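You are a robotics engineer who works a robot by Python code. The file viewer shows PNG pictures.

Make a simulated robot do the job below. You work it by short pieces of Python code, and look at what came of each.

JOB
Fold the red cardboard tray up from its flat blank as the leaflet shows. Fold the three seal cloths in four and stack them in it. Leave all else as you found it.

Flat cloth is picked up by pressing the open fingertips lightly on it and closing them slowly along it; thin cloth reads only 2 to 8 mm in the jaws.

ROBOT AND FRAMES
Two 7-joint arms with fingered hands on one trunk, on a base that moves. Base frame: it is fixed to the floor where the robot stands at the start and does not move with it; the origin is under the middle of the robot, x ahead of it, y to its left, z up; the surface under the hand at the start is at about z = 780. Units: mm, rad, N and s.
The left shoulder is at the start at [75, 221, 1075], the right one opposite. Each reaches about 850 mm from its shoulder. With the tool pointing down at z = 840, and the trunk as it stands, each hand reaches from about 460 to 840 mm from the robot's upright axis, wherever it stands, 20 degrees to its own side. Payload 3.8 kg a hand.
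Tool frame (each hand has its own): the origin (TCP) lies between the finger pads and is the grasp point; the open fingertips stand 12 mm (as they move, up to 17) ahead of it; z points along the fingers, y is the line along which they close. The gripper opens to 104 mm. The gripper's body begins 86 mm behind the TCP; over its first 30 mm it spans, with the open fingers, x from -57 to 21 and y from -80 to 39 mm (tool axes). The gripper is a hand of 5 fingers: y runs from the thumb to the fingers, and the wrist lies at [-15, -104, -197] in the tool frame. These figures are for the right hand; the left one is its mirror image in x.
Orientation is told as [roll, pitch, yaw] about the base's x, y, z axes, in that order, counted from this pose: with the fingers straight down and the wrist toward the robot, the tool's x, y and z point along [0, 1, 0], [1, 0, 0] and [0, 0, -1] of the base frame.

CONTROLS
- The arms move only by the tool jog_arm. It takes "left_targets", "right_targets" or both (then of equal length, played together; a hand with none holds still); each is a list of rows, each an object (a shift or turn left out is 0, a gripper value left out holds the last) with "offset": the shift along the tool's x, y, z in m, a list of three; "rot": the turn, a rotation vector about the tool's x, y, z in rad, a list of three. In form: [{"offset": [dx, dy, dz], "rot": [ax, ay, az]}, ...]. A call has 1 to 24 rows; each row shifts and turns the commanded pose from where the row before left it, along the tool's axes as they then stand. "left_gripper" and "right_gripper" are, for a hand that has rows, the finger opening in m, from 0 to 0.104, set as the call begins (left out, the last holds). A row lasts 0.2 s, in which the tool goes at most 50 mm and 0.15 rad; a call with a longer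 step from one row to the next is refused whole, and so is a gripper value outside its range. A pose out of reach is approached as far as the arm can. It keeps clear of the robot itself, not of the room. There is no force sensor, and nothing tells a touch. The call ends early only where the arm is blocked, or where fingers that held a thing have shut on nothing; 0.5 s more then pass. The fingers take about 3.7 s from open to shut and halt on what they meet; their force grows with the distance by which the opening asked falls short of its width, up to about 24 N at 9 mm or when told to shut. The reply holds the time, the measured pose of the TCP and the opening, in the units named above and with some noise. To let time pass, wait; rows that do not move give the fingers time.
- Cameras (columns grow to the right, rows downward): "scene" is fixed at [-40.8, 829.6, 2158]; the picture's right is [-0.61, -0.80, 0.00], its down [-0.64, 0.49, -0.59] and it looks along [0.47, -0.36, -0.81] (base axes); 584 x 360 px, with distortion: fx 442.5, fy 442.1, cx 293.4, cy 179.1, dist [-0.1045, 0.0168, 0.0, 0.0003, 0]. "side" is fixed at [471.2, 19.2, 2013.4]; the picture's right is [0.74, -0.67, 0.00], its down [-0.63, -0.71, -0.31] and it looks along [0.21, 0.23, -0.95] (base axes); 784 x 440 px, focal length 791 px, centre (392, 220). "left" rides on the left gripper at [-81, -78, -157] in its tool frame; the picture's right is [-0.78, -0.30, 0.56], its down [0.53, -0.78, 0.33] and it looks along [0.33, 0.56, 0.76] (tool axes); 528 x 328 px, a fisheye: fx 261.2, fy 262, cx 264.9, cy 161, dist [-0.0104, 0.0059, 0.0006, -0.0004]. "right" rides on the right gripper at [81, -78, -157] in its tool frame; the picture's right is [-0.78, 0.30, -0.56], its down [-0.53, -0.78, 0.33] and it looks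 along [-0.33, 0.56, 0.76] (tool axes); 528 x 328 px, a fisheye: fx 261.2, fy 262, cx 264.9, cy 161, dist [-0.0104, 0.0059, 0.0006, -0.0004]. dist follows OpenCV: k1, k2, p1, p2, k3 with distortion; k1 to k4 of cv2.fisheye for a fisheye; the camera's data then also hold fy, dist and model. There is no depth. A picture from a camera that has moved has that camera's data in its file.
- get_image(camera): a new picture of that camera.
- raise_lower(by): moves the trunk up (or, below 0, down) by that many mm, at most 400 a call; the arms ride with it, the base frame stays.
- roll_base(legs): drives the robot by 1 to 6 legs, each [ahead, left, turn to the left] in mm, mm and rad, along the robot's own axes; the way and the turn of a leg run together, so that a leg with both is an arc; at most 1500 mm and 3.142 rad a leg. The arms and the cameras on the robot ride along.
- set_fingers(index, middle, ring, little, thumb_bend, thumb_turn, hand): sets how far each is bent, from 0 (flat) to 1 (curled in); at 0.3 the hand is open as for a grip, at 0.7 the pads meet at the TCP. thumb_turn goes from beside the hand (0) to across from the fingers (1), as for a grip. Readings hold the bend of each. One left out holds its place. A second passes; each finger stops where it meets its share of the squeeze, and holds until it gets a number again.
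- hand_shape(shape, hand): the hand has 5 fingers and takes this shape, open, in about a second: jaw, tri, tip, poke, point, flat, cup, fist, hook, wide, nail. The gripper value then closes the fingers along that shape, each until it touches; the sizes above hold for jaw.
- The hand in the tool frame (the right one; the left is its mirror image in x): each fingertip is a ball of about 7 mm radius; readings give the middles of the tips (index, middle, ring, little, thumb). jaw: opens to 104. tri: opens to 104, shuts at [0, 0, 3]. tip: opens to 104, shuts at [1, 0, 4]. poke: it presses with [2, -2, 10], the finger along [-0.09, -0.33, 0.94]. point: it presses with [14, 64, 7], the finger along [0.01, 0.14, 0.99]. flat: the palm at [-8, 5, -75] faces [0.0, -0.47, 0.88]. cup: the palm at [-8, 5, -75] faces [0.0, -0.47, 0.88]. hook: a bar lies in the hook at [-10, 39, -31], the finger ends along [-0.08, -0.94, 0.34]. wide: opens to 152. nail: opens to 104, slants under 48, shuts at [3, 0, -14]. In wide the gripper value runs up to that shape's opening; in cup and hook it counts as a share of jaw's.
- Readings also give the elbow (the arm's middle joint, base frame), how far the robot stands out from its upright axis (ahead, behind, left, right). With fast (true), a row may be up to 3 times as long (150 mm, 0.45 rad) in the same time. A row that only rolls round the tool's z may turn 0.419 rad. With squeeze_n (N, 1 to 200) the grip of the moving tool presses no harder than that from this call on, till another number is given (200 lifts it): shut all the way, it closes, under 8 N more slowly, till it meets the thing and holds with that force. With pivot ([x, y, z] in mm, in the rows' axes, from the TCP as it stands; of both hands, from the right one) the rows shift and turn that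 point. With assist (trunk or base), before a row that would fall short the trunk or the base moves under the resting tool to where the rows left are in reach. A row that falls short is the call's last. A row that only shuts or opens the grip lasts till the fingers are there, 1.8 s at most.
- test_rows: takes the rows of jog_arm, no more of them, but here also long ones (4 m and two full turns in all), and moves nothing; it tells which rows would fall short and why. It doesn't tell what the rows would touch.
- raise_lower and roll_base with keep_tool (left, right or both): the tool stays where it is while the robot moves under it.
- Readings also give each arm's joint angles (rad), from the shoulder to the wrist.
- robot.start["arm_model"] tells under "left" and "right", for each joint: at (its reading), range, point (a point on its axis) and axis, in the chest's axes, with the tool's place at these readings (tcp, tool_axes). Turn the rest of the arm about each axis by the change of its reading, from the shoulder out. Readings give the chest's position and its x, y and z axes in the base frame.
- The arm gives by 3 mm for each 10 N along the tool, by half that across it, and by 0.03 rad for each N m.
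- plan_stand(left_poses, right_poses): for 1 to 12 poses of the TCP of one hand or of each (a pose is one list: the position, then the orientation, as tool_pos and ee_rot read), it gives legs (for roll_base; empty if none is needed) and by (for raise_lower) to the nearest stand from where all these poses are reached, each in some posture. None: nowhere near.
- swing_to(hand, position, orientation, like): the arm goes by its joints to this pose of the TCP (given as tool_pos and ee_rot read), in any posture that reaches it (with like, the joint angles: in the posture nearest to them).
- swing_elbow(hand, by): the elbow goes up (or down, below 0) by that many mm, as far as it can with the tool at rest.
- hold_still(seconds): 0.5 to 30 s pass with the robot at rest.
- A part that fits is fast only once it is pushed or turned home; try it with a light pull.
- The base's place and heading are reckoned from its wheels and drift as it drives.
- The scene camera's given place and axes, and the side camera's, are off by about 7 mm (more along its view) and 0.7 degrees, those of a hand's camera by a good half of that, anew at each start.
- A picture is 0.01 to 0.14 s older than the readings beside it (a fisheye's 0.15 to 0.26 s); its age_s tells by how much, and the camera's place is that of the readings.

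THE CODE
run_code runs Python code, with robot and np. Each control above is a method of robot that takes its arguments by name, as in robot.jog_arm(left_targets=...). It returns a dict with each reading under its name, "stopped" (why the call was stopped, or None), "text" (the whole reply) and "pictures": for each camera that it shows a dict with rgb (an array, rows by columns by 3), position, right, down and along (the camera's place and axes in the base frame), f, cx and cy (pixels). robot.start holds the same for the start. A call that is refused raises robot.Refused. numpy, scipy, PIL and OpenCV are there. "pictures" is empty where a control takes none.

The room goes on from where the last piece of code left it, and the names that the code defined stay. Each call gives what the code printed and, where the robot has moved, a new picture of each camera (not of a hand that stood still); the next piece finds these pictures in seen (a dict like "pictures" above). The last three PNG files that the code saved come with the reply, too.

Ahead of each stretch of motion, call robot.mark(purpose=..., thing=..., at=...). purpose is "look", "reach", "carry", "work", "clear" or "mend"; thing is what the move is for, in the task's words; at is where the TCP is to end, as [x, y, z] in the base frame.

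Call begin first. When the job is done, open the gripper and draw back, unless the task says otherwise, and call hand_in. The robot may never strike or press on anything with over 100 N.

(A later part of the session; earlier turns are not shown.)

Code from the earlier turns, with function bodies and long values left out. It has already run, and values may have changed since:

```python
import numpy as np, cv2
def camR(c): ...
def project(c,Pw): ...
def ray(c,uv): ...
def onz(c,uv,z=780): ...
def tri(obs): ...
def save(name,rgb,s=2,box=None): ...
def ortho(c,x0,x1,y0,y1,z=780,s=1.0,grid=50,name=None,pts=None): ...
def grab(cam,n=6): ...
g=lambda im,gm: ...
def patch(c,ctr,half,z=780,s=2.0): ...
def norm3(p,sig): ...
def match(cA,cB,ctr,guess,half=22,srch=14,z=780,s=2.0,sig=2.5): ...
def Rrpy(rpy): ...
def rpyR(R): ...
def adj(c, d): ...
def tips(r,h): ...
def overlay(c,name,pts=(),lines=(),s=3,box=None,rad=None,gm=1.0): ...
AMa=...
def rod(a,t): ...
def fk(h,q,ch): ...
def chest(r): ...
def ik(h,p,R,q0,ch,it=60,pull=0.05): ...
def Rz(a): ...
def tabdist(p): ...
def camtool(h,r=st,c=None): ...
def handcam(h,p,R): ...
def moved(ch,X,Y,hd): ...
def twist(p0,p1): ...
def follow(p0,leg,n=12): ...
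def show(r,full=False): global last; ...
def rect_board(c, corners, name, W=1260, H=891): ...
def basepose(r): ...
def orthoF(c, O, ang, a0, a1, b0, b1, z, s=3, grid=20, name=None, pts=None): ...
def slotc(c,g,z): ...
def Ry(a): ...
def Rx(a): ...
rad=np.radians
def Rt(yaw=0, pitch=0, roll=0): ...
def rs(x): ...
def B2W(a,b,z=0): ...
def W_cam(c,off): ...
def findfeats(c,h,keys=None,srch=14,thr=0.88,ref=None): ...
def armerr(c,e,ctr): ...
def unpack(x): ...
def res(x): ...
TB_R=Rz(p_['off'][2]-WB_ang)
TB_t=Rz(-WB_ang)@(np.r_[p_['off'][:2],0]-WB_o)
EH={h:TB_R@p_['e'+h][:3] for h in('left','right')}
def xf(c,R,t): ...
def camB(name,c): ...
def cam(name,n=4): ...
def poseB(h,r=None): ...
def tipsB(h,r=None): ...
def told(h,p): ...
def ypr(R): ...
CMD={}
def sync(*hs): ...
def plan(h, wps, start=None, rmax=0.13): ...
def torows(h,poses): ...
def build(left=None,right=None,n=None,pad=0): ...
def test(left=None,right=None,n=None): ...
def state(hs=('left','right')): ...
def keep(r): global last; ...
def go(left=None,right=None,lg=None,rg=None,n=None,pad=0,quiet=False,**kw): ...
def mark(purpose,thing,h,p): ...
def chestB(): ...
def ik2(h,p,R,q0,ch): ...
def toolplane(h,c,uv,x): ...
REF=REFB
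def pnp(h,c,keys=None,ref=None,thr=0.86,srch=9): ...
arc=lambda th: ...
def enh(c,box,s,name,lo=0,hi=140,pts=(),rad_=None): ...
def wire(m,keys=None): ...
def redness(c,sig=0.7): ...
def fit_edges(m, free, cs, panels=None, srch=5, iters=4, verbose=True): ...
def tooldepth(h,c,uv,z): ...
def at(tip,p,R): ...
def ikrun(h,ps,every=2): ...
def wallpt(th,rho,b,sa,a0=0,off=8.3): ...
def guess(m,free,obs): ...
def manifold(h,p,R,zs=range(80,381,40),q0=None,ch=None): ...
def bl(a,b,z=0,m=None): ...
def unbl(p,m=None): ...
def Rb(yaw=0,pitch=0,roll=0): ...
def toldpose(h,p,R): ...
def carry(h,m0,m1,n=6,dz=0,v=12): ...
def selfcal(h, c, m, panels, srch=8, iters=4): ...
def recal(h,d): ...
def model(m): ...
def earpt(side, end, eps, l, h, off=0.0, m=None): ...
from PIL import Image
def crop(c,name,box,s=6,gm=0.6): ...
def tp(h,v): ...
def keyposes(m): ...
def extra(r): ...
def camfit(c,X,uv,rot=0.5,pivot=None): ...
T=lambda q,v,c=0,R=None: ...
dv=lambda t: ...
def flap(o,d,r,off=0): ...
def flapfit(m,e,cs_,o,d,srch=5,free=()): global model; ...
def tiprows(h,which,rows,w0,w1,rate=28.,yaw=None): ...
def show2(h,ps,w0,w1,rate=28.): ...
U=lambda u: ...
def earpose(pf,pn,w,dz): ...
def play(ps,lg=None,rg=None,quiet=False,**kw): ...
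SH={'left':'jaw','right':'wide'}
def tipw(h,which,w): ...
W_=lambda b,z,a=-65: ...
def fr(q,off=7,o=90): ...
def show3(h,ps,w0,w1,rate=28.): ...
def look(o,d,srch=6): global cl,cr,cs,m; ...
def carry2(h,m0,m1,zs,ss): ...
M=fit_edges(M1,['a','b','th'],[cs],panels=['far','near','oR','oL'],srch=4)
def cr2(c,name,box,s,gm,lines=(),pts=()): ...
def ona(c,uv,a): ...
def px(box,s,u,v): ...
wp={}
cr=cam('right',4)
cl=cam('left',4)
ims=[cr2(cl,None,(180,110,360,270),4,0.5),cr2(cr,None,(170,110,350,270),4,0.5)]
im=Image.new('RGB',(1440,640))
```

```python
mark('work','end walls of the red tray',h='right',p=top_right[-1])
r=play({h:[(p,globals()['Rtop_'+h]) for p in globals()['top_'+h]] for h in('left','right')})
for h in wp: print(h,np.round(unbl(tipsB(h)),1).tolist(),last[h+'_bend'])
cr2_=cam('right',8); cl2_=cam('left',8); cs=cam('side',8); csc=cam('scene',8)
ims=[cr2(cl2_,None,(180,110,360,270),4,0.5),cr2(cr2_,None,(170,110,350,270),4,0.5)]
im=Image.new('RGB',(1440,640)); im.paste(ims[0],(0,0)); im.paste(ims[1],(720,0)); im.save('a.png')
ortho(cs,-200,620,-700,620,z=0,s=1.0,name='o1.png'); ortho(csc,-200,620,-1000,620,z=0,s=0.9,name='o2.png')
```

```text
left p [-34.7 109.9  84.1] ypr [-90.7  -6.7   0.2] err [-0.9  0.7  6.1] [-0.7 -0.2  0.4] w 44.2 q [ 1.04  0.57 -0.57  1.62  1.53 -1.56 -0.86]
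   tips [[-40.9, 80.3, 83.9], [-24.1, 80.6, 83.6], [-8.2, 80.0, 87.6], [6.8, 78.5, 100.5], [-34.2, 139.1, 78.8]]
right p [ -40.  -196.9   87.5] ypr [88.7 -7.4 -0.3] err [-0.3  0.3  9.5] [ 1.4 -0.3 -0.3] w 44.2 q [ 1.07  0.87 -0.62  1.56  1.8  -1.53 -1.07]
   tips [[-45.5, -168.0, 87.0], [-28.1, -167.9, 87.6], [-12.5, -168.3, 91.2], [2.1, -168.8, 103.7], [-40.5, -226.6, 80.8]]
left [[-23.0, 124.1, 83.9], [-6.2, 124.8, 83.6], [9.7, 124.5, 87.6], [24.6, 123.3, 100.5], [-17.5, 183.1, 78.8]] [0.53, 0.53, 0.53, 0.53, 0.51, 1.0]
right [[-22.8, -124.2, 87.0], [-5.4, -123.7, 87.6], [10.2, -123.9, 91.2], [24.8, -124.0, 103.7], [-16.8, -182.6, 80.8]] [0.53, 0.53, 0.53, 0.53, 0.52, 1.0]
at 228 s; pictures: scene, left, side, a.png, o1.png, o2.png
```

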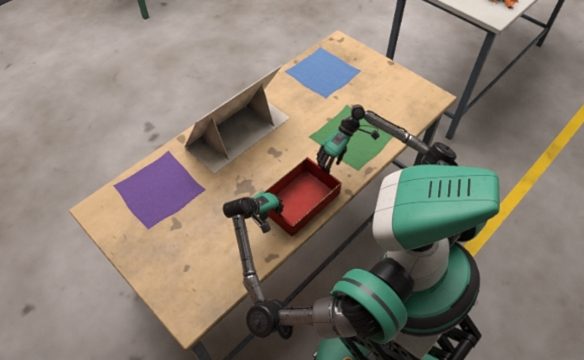

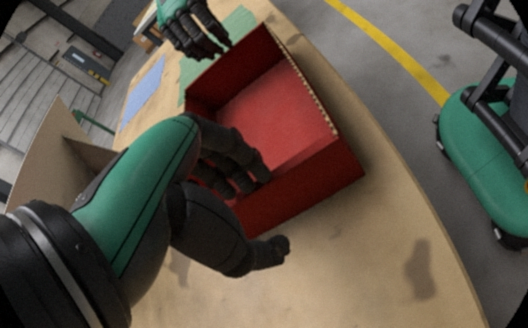

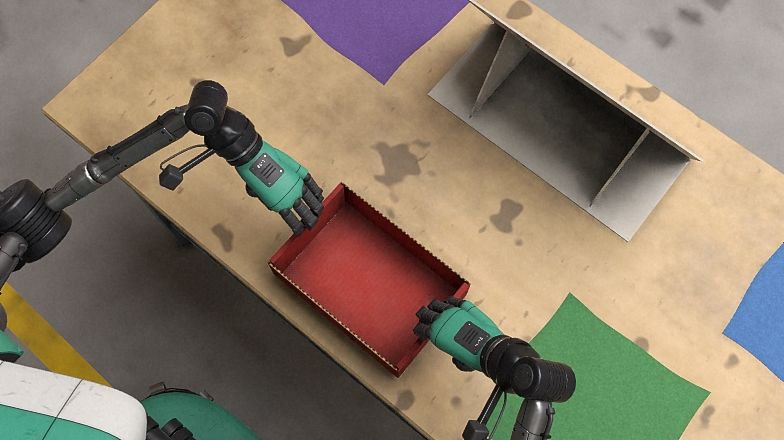

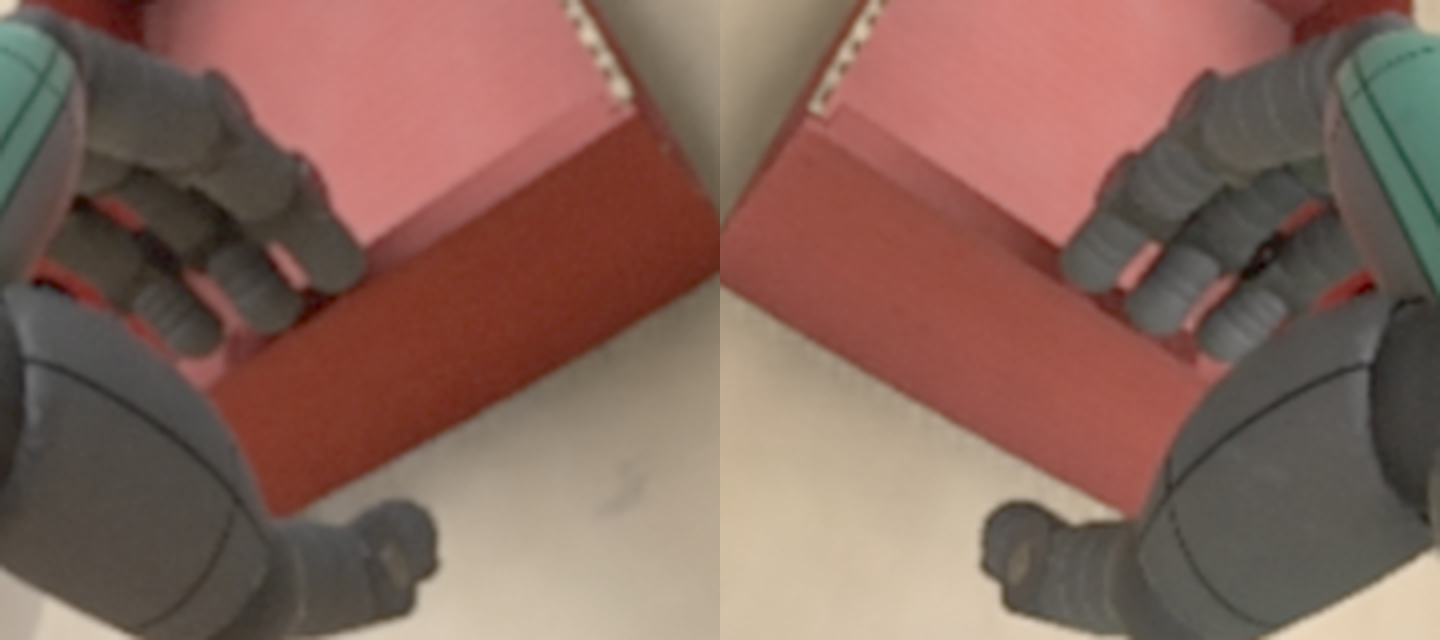

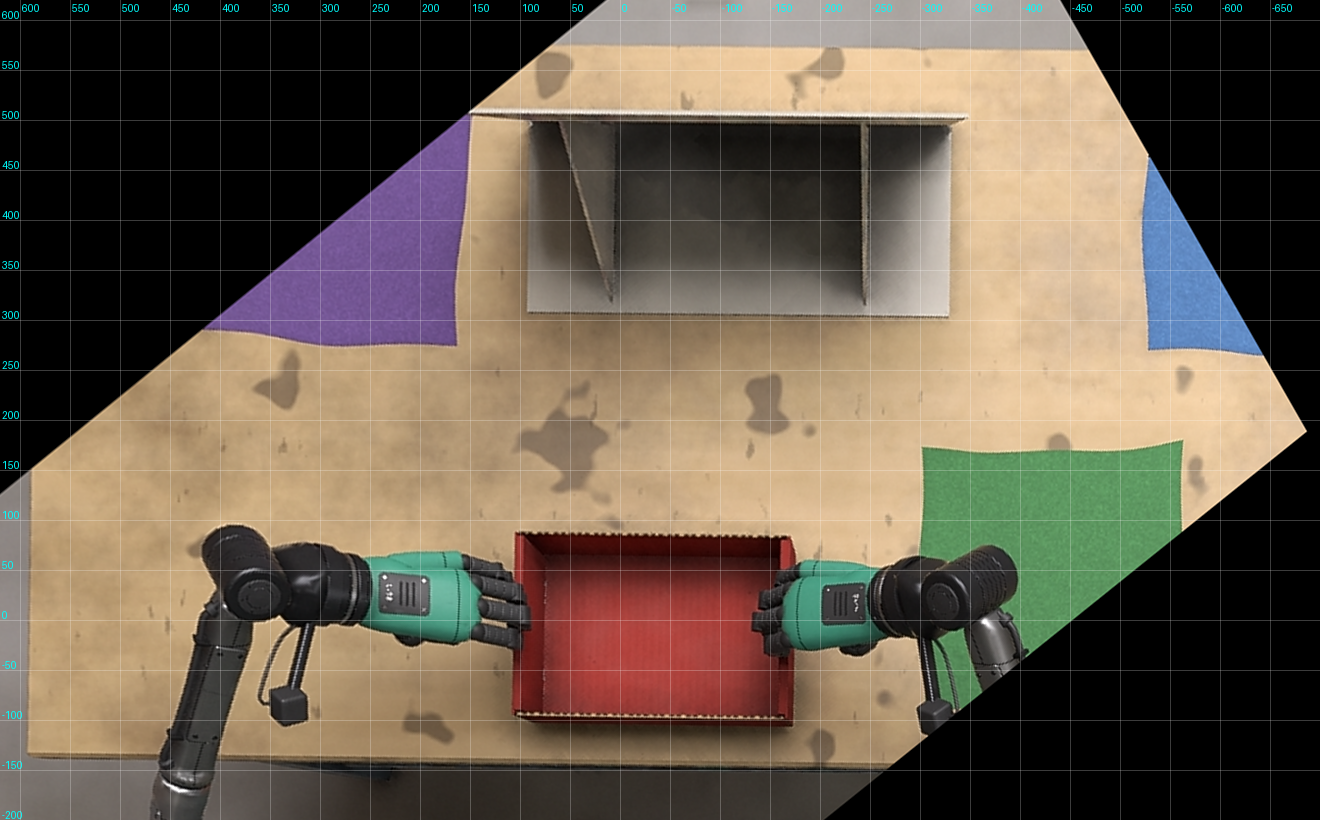

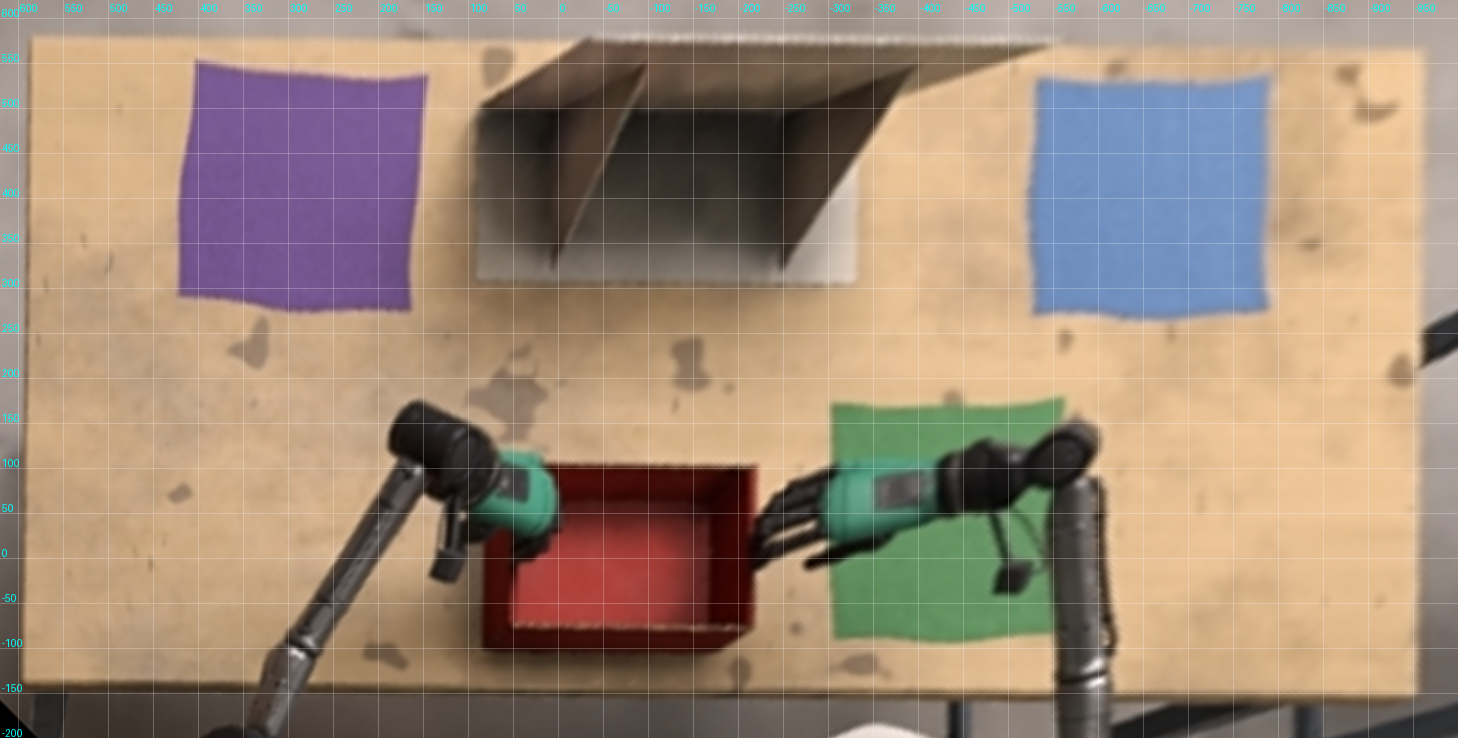

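```python
import inspect
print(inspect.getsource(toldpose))
print(basepose(last),last['stands out'],last['chest position'],last['chest axes'],last['trunk travel left (down, up)'])
bp=basepose(last); print('base in B',np.round(TB_R@[bp[0],bp[1],0]+TB_t), np.degrees(bp[2])+np.degrees(np.arctan2(TB_R[1,0],TB_R[0,0])))
for nm,(L,Rr) in dict(purple=((420,385),(408,190)),green=((44,-335),(48,-530)),blue=((403,-560),(405,-757))).items():
    r=robot.plan_stand(left_poses=[toldpose('left',np.array([*L,10.]),Rt(0,0))],right_poses=[toldpose('right',np.array([*Rr,10.]),Rt(0,0))]); print(nm,r['text'])
m_=AMa['left']; print(np.round(m_['pt']),np.round(m_['tcp']))
```

```text
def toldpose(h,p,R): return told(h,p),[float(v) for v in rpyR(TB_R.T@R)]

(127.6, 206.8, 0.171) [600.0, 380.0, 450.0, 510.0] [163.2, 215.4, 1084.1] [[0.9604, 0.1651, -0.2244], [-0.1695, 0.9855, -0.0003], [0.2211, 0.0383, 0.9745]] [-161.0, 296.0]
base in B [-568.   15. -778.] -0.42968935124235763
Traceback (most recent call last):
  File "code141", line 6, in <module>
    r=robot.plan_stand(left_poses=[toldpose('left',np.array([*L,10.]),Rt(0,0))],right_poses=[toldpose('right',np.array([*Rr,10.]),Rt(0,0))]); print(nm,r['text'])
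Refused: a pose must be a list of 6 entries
at 228 s; pictures: none, as the robot has not moved
```

```python
def tpose(h,p,R): a,b=toldpose(h,np.array(p,float),R); return list(a)+list(b)
for nm,(L,Rr) in dict(purple=((420,385),(408,190)),green=((44,-335),(48,-530)),blue=((403,-560),(405,-757))).items():
    r=robot.plan_stand(left_poses=[tpose('left',[*L,10.],Rt(0,0))],right_poses=[tpose('right',[*Rr,10.],Rt(0,0))]); print(nm,r['text'])
m_=AMa['left']; print(np.round(m_['pt']),np.round(m_['tcp']))
print(robot.start['text'][:1800])
ch=chestB(); print(ch)
for h in('left','right'): print(np.round(fk(h,last[h+'_joint angles'],ch)[2]))
```

```text
purple legs: [[825.0, 900.0, 0.0], [0.0, 0.0, -1.047]]
by: -100.0
green legs: [[150.0, -150.0, 0.0]]
by: 0.0
blue legs: None
by: None
[[  40.  152.    0.]
 [  40.  221.    0.]
 [  40.  298.  -41.]
 [  59.  490. -116.]
 [ 124.  502.  -29.]
 [ 240.  468.  158.]
 [ 282.  468.  122.]] [386. 452. -12.]
clock: 0.0
left_tool_pos: [409.0, 452.3, 985.4]
left_ee_rot: [0.0, 0.005, -0.007]
left_gripper_width: 103.7
left_shape: jaw
left_bend: [0.3, 0.3, 0.3, 0.3, 0.3, 0.97]
left_fingertips: [[-6.0, 57.9, 2.3], [10.9, 58.6, 4.5], [27.4, 60.0, 0.2], [43.5, 57.0, -19.0], [-0.5, -58.6, 1.6]]
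left_joint angles: [0.007, 1.08, 0.899, 2.126, 1.297, -1.714, 0.148]
left_elbow: [67.0, 490.0, 957.1]
right_tool_pos: [594.8, 15.2, 899.2]
right_ee_rot: [-0.005, 0.001, -0.007]
right_gripper_width: 103.7
right_shape: jaw
right_bend: [0.3, 0.3, 0.3, 0.3, 0.3, 0.97]
right_fingertips: [[5.7, 57.4, 3.1], [-10.7, 58.8, 3.5], [-28.5, 58.9, 0.0], [-42.9, 56.7, -18.9], [-0.2, -59.3, 1.7]]
right_joint angles: [1.086, -0.035, -0.635, 1.613, 0.096, -1.808, 0.654]
right_elbow: [310.2, -193.9, 903.0]
trunk travel left (down, up): [-161.0, 295.0]
robot x, y, heading: [1.8, -1.4, -0.001]
stands out: [670.0, 320.0, 560.0, 300.0]
chest position: [35.8, 0.0, 1084.3]
chest axes: [[0.9741, -0.0001, -0.2261], [0.0001, 1.0, -0.0001], [0.2261, 0.0001, 0.9741]]
(array([-531.25466162,   16.86565488,  306.24366095]), array([[ 9.74464618e-01,  8.18172068e-03,  2.24391997e-01],
       [-8.03811056e-03,  9.99966487e-01, -1.55349637e-03],
       [-2.24397187e-01, -2.89860429e-04,  9.74497726e-01]]))
[[-491.  168.  297.]
 [-491.  237.  297.]
 [-437.  284.  247.]
 [-287.  380.  141.]
 [-189.  345.  171.]
 [ -21.  236.  270.]
 [ -21.  198.  230.]]
[[-494. -136.  298.]
 [-494. -205.  298.]
 [-453. -272.  260.]
 [-330. -419.  182.]
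 [-224. -405.  202.]
 [ -27. -326.  271.]
 [ -26. -288.  232.]]
at 228 s; pictures: scene, side
```

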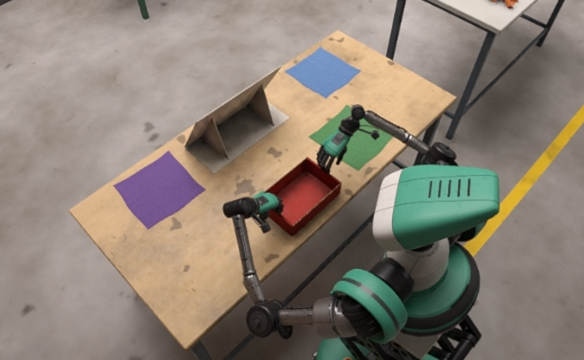

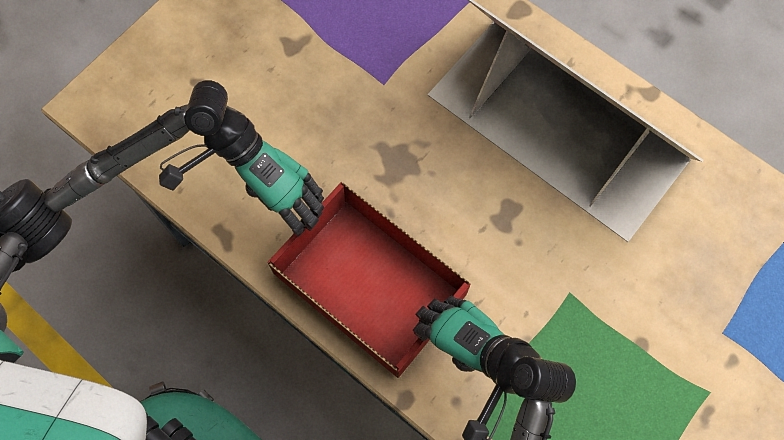

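```python
recal('right',[0,0,-3])
print({k:np.round(v).tolist() for k,v in REF.items()}); print(EH)
RL=Rt(-5,0,-4); RR=Rt(5,0,4); print(np.round(RL,2),np.round(RR,2))
def camof(h,p,R): return p+R@tp(h,[81,-78,-157])
hl=np.array([40,15+105,135.]); hr=np.array([40,15-105,135.])
print(camof('left',hl,RL),camof('right',hr,RR))
wp={'left':[(CMD['left'][0]+[0,0,35],Rb(-88,-6),22,15),(hl,RL,30)],'right':[(CMD['right'][0]+[0,0,38],Rb(88,-6),22,15),(hr,RR,30)]}
test(**wp)
```

```text
{'slotLF': [45.0, 122.0, 1.0], 'slotLN': [-44.0, 122.0, 1.0], 'slotRF': [46.0, -122.0, 1.0], 'slotRN': [-44.0, -122.0, 1.0], 'st1': [72.0, 420.0, 0.0], 'st2': [236.0, 340.0, 0.0], 'st3': [178.0, 62.0, 0.0], 'st4': [216.0, -146.0, 0.0], 'st5': [242.0, -564.0, 0.0], 'purNR': [274.0, 163.0, 1.0], 'grFL': [172.0, -303.0, 1.0], 'grFR': [179.0, -562.0, 1.0], 'bluNL': [270.0, -528.0, 1.0], 'standNL': [307.0, 92.0, 3.0], 'standNR': [303.0, -328.0, 3.0], 'st7': [150.0, -575.0, 0.0], 'st8': [-92.0, 304.0, 0.0], 'st9': [189.0, -189.0, 0.0], 'ELf': [79.0, 280.0, 2.0], 'ELn': [-79.0, 280.0, 2.0], 'ERf': [79.0, -280.0, 2.0], 'ERn': [-79.0, -280.0, 2.0], 'kLf': [85.0, 203.0, 2.0], 'kLn': [-85.0, 203.0, 2.0], 'kRf': [85.0, -203.0, 2.0], 'kRn': [-85.0, -203.0, 2.0], 'eLf': [142.0, 202.0, 2.0], 'eRf': [142.0, -202.0, 2.0], 'gLf': [86.0, 127.0, 2.0], 'gLn': [-86.0, 127.0, 2.0], 'gRf': [86.0, -127.0, 2.0], 'gRn': [-86.0, -127.0, 2.0]}
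{'left': array([ 1.56652712,  0.04572809, -1.54832123]), 'right': array([-2.20175276, -0.04274586, -4.30449619])}
[[ 0.09  1.   -0.01]
 [ 0.99 -0.09 -0.07]
 [-0.07  0.   -1.  ]] [[-0.09  1.   -0.01]
 [ 0.99  0.09  0.07]
 [ 0.07  0.   -1.  ]]
[-43.79109541  57.21303009 297.26783026] [-43.79109541 -27.21303009 297.26783026]
13 rows: every row is in reach
left fingertips at the last pose, as now bent (base frame): [[735.0, 415.0, 911.0], [733.0, 432.0, 909.0], [733.0, 449.0, 912.0], [733.0, 464.0, 923.0], [675.0, 416.0, 912.0]]
right fingertips at the last pose, as now bent (base frame): [[773.0, 225.0, 913.0], [777.0, 209.0, 912.0], [782.0, 193.0, 915.0], [788.0, 178.0, 926.0], [718.0, 204.0, 914.0]]
at 228 s; pictures: scene, side
```

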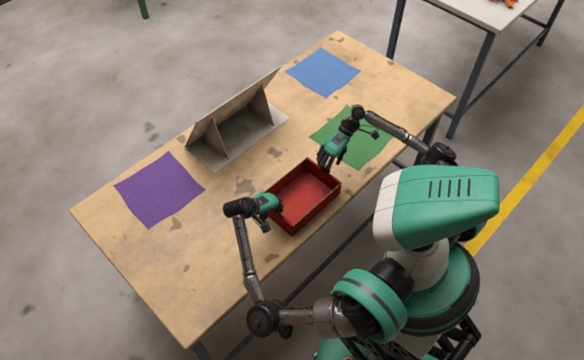

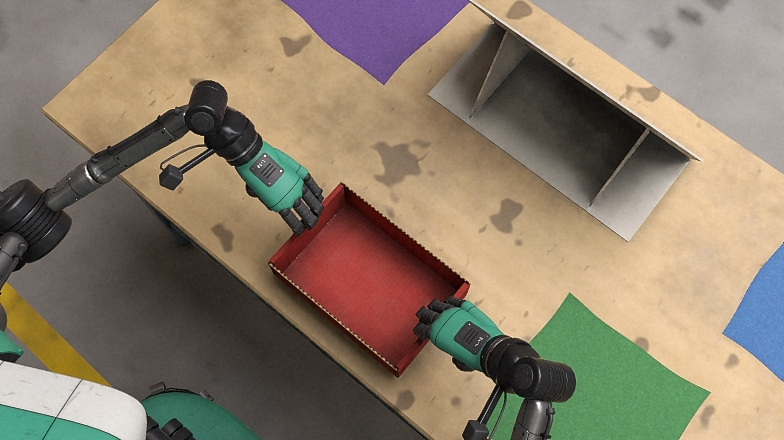

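```python
mark('clear','red tray',h='right',p=hr)
go(**wp,lg=70,rg=70,quiet=True)
robot.mark(purpose='reach',thing='green seal cloth',at=told('right',[46,-537,12]))
keep(robot.hand_shape(shape='jaw',hand='right')); SH['right']='jaw'
def baseB(r=None):
    bp=basepose(r or last); return np.r_[(TB_R@[bp[0],bp[1],0]+TB_t)[:2],bp[2]+np.arctan2(TB_R[1,0],TB_R[0,0])]
def rollto(a,b,th=0,**kw):
    leg=twist(baseB(),(a,b,rad(th))); r=keep(robot.roll_base(legs=[leg],**kw)); sync(); print('leg',np.round(leg,3),'now',np.round(baseB(),3),r['stopped'],extra(r)); return r
rollto(-568,-432,0); state()
cs=cam('side',6); cr=cam('right',6); cl=cam('left',6); csc=cam('scene',6)
o1=ortho(cl,-200,320,-720,120,z=0,s=1.3,name='o1.png'); o2=ortho(cr,-200,320,-900,-150,z=0,s=1.3,name='o2.png')
crop(cs,'s.png',(230,160,490,400),4,0.7)
```

```text
leg [ 1.59000e+00 -4.46739e+02  7.00000e-03] now [-564.379 -429.749   -0.   ] None []
left p [  38.7 -324.1  134.7] ypr [-4.5 -0.2 -4. ] err [0. 0. 0.] [0. 0. 0.] w 69.7 q [ 1.18  0.5  -0.68  1.8   0.66 -1.64  0.7 ]
   tips [[79.8, -333.3, 131.3], [81.3, -316.3, 129.2], [84.0, -299.8, 132.7], [83.3, -285.0, 143.3], [-4.8, -321.5, 131.1]]
right p [  40.  -535.3  134.8] ypr [ 5.3 -0.1  4.1] err [0. 0. 0.] [0. 0. 0.] w 100.6 q [ 1.33  0.6  -0.87  1.76  0.81 -1.53  0.78]
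   tips [[97.0, -524.1, 133.0], [99.9, -540.2, 131.2], [102.5, -556.8, 132.6], [100.4, -573.9, 150.5], [-18.6, -540.9, 133.3]]
at 235 s; pictures: scene, right, left, side, o1.png, o2.png, s.png
```

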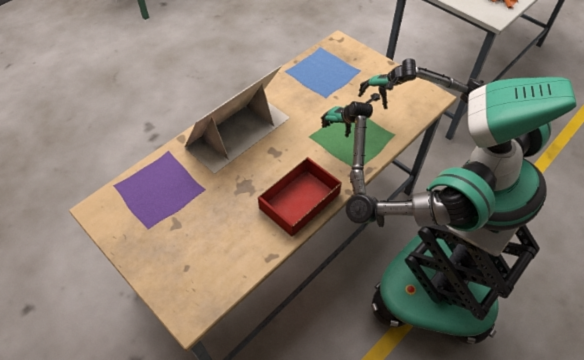

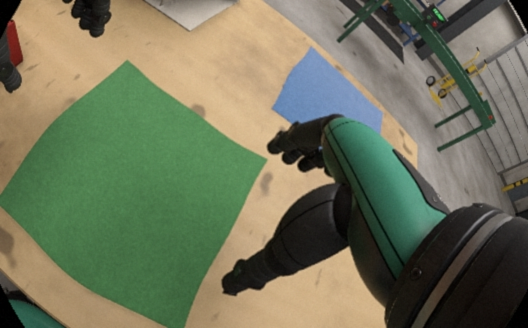

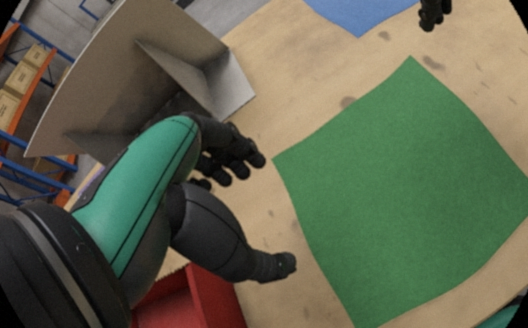

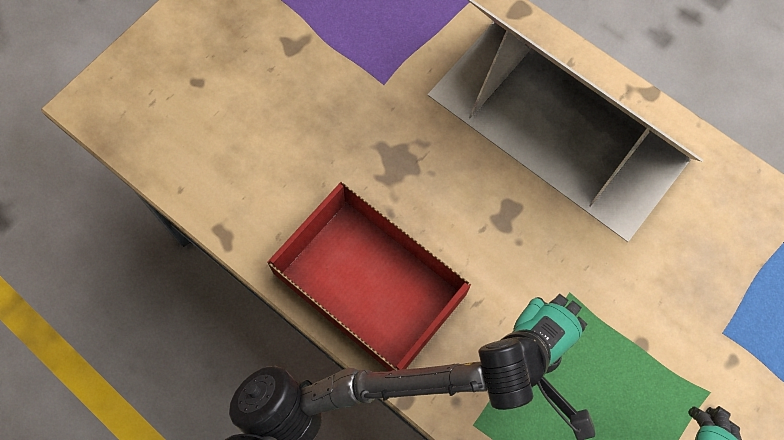

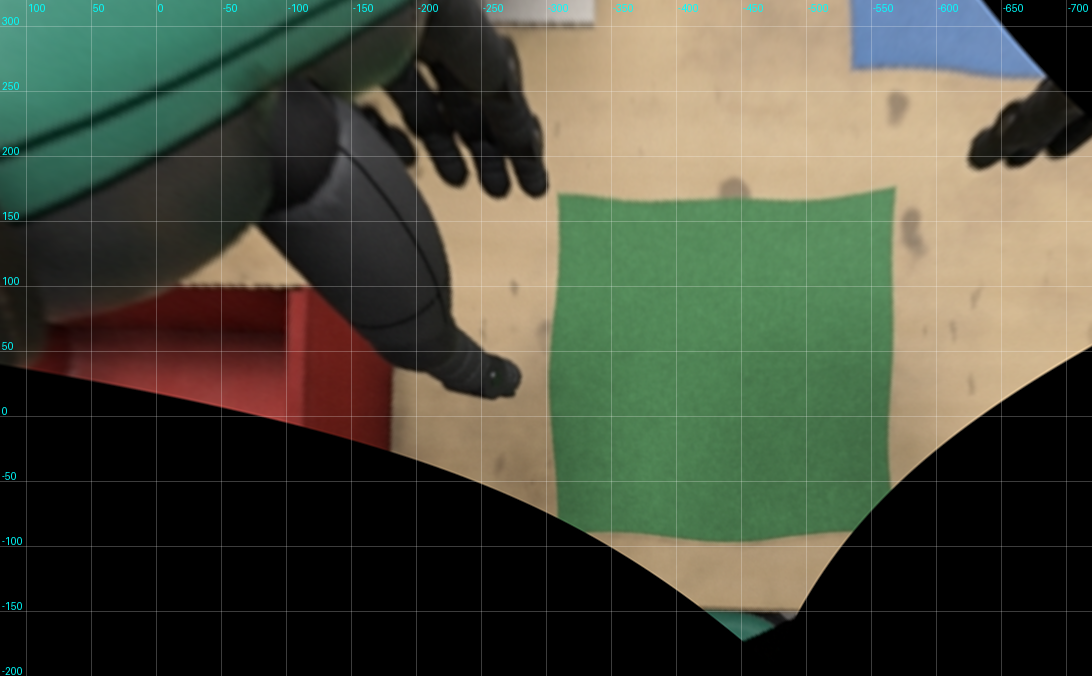

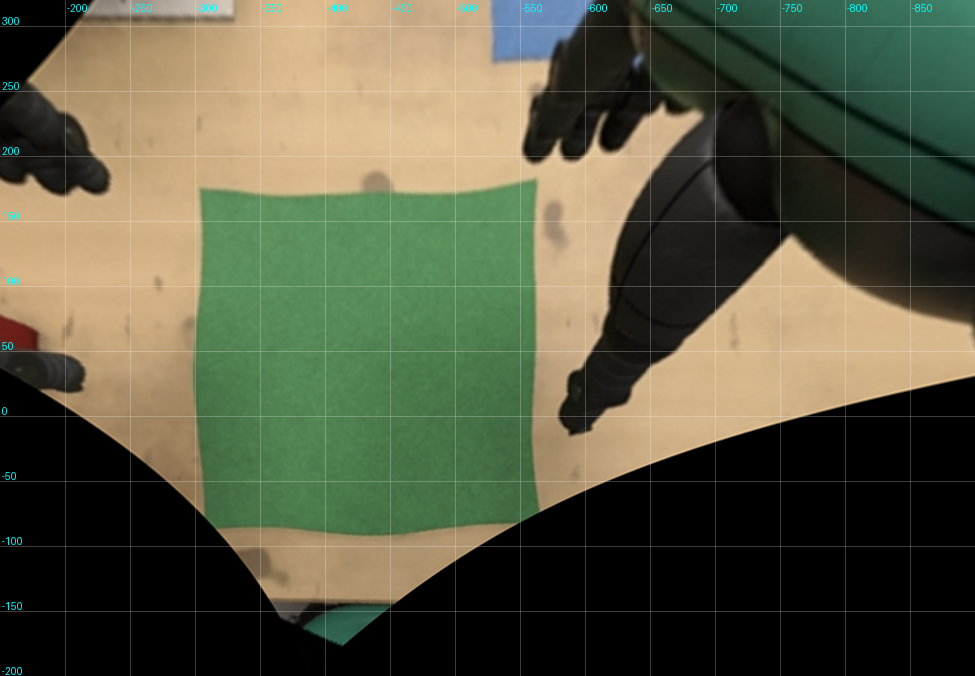

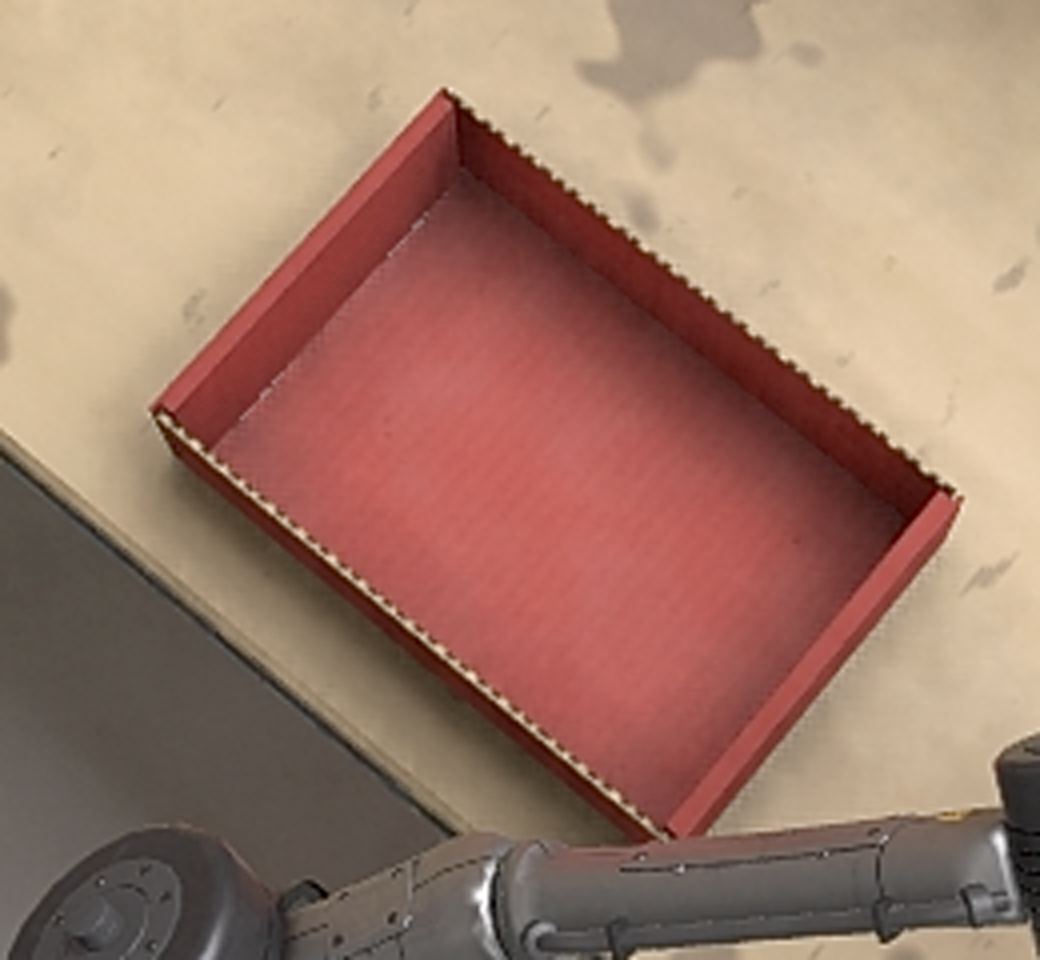

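```python
recal('left',[2.5,6.5,0]); recal('right',[-2,0,0])
gl=np.array([43,-328.,0]); gr=np.array([46.5,-537.,0]); Z=np.array([0,0,1.])
RL=Rt(-4,0,-3); RR=Rt(5,0,3)
wp={'left':[(gl+45*Z,RL,22,10),(gl+20*Z,RL,10),(gl+11*Z,RL,4)],'right':[(gr+45*Z,RR,22,10),(gr+20*Z,RR,10),(gr+11*Z,RR,4)]}
mark('reach','green seal cloth',h='right',p=wp['right'][-1][0])
go(**wp,rg=70,pad=2)
cr=cam('right',4); cl=cam('left',4)
def both(box=(150,90,400,328),s=3,gm=0.6,name='a.png'):
    bl_=(528-box[2],box[1],528-box[0],box[3]); ims=[cr2(cl,None,bl_,s,gm),cr2(cr,None,box,s,gm)]
    im=Image.new('RGB',(ims[0].width*2,ims[0].height)); im.paste(ims[0],(0,0)); im.paste(ims[1],(ims[0].width,0)); im.save(name)
both()
print(last['left_elbow'],last['right_elbow'])
```

```text
left p [  43.  -327.    11.9] ypr [-3.9  0.  -2.8] err [-0.   1.   0.9] [ 0.2 -0.   0.1] w 69.4 q [ 0.97  0.5  -0.78  1.74  0.49 -1.4   0.73]
   tips [[84.2, -335.7, 8.3], [85.4, -318.6, 6.5], [88.1, -302.2, 10.3], [87.2, -287.6, 21.2], [-0.6, -324.8, 8.4]]
right p [  46.7 -535.9   12.6] ypr [ 5.1 -0.2  3. ] err [0.2 1.1 1.6] [-0.  -0.2  0.1] w 69.4 q [ 1.13  0.6  -0.96  1.7   0.63 -1.3   0.8 ]
   tips [[87.7, -526.4, 9.0], [89.6, -543.0, 9.3], [91.5, -558.8, 11.9], [94.0, -575.2, 23.6], [3.9, -539.4, 8.9]]
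[415.1, 154.8, 893.1] [553.0, -542.1, 931.1]
at 237 s; pictures: scene, right, left, side, a.png
```

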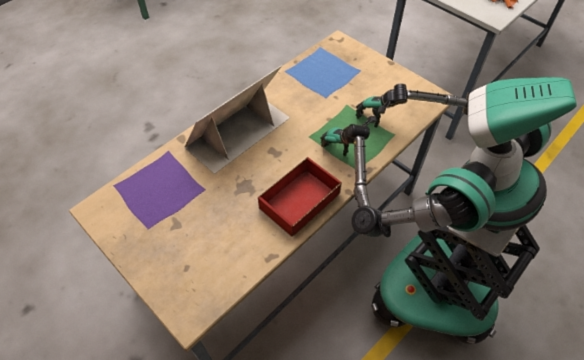

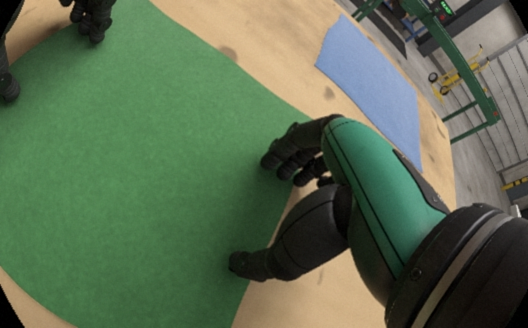

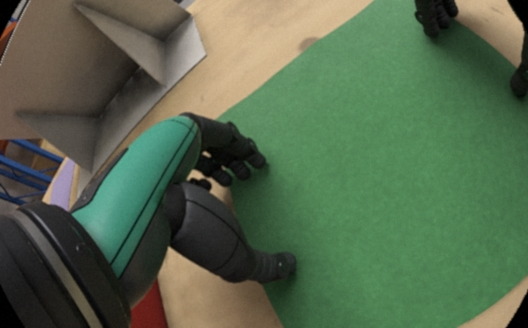

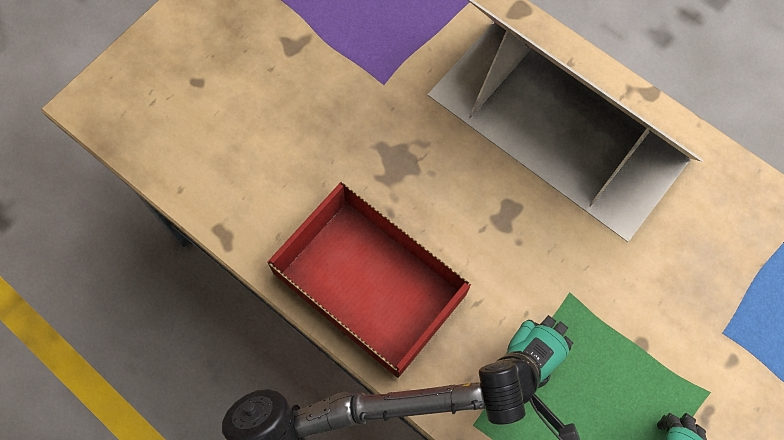

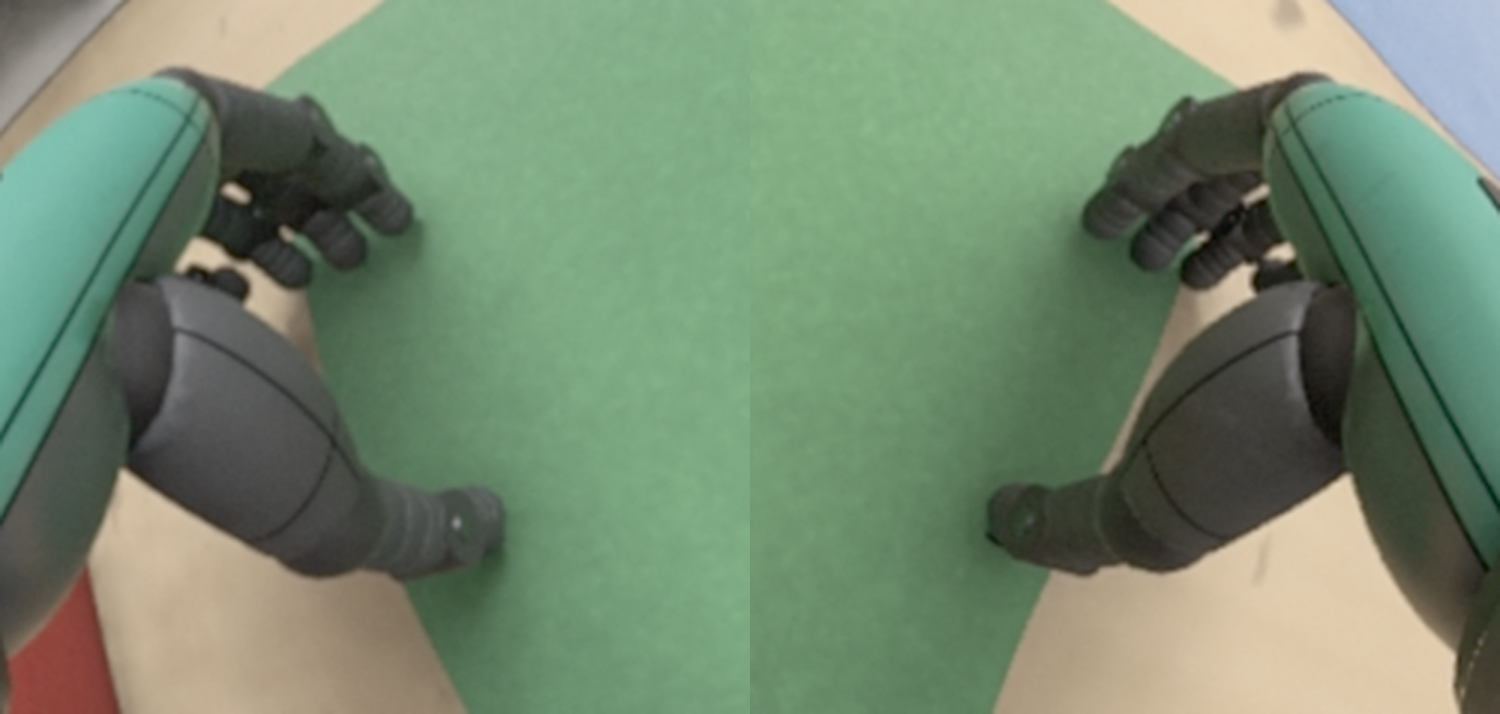

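```python
pl_,pr_=CMD['left'][0]-2*Z,CMD['right'][0]-1*Z
mark('work','green seal cloth',h='right',p=pr_)
r=play({'left':[(pl_,RL)]*7,'right':[(pr_,RR)]*7},lg=0,rg=0)
cr=cam('right',4); cl=cam('left',4); both(box=(60,0,400,328),s=2.2)
```

```text
left p [  42.7 -327.2   10.9] ypr [-4.  -0.1 -2.9] err [-0.3  0.8  1.9] [ 0.1 -0.1 -0. ] w 28.6 q [ 0.97  0.5  -0.78  1.74  0.49 -1.4   0.73]
   tips [[59.5, -333.7, 7.2], [64.3, -318.1, 7.2], [62.6, -301.5, 9.4], [88.2, -286.3, 20.3], [18.7, -325.4, 8.1]]
right p [  46.  -535.7   12.8] ypr [ 5.1 -0.2  3.1] err [-0.5  1.3  2.8] [ 0.1 -0.2  0.1] w 27.2 q [ 1.15  0.61 -0.98  1.7   0.65 -1.29  0.81]
   tips [[62.5, -528.6, 9.5], [69.7, -545.6, 9.6], [63.6, -561.1, 11.4], [63.3, -578.6, 22.6], [23.1, -537.4, 9.0]]
at 242 s; pictures: scene, right, left, side, a.png
```

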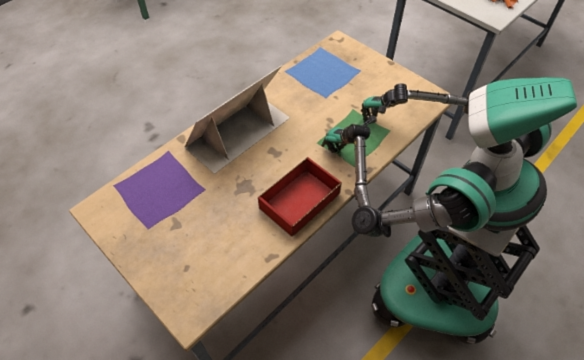

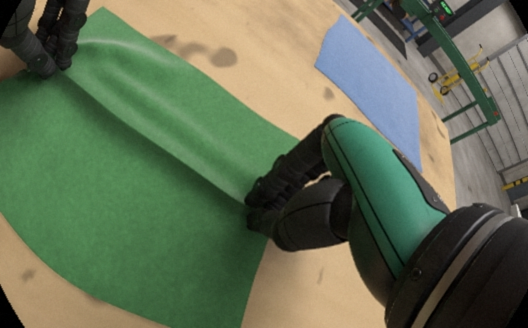

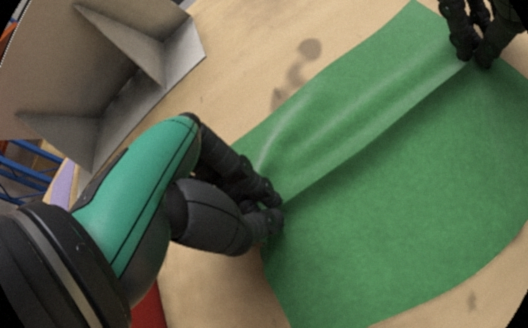

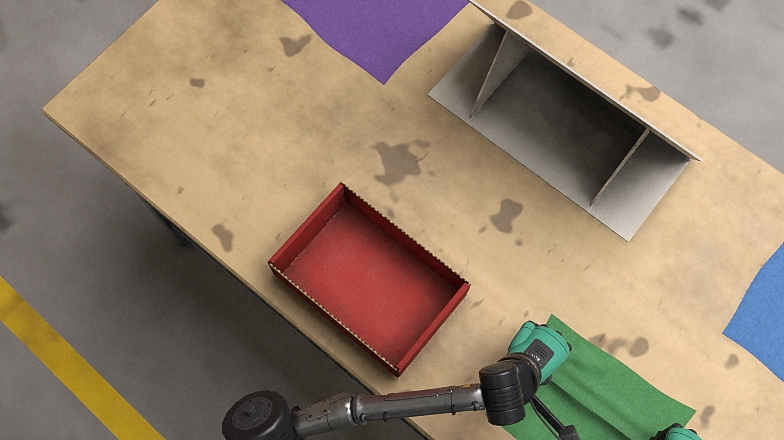

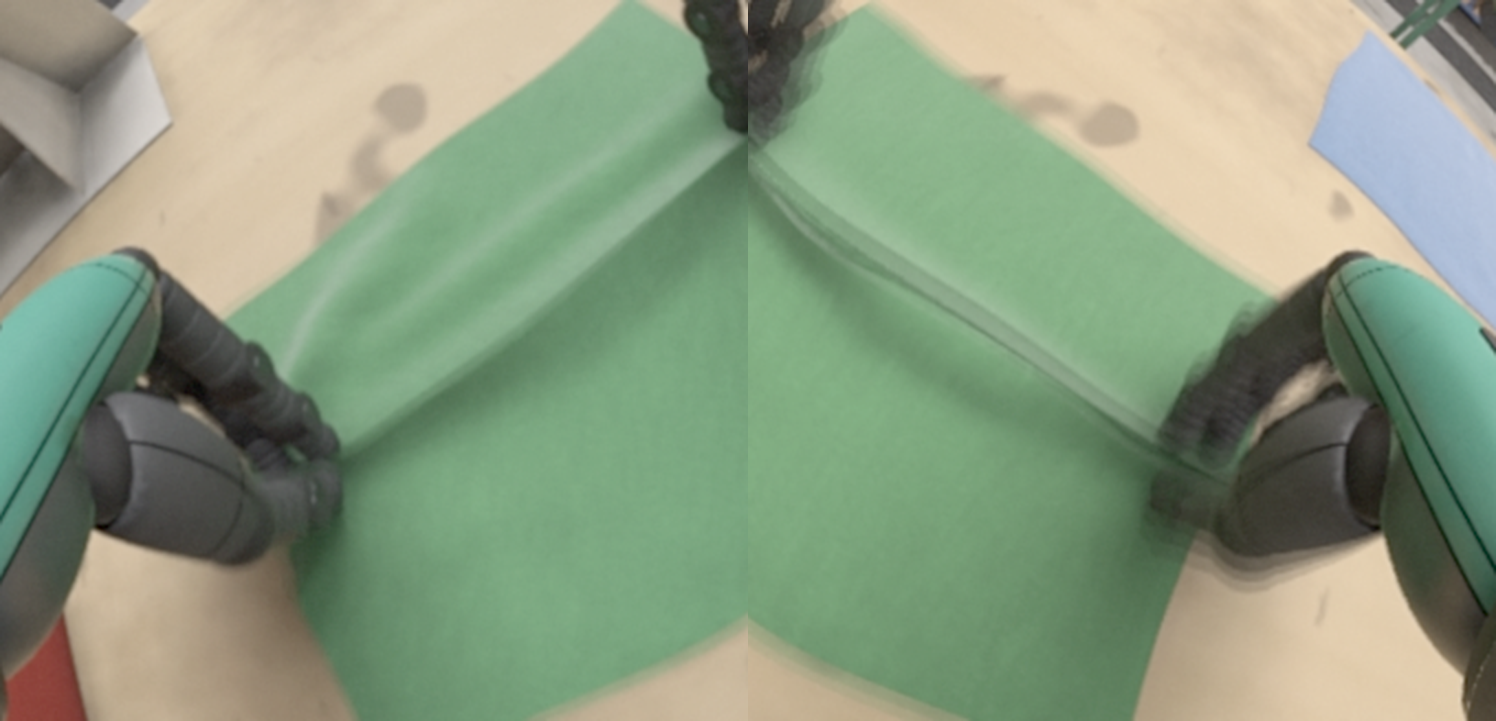

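```python
r=robot.get_image(camera='left'); print(r['text'][:1500])
cr=cam('right',4); cl=cam('left',4); both(box=(170,130,350,290),s=4.2)
ortho(cl,-200,220,-640,-220,z=0,s=1.6,name='o1.png'); ortho(cr,-200,220,-640,-220,z=0,s=1.6,name='o2.png')
im=Image.new('RGB',(1344,672)); im.paste(Image.open('o1.png'),(0,0)); im.paste(Image.open('o2.png'),(672,0)); im.save('o.png')
```

```text
taken
at 242 s; pictures: o1.png, o2.png, o.png
```

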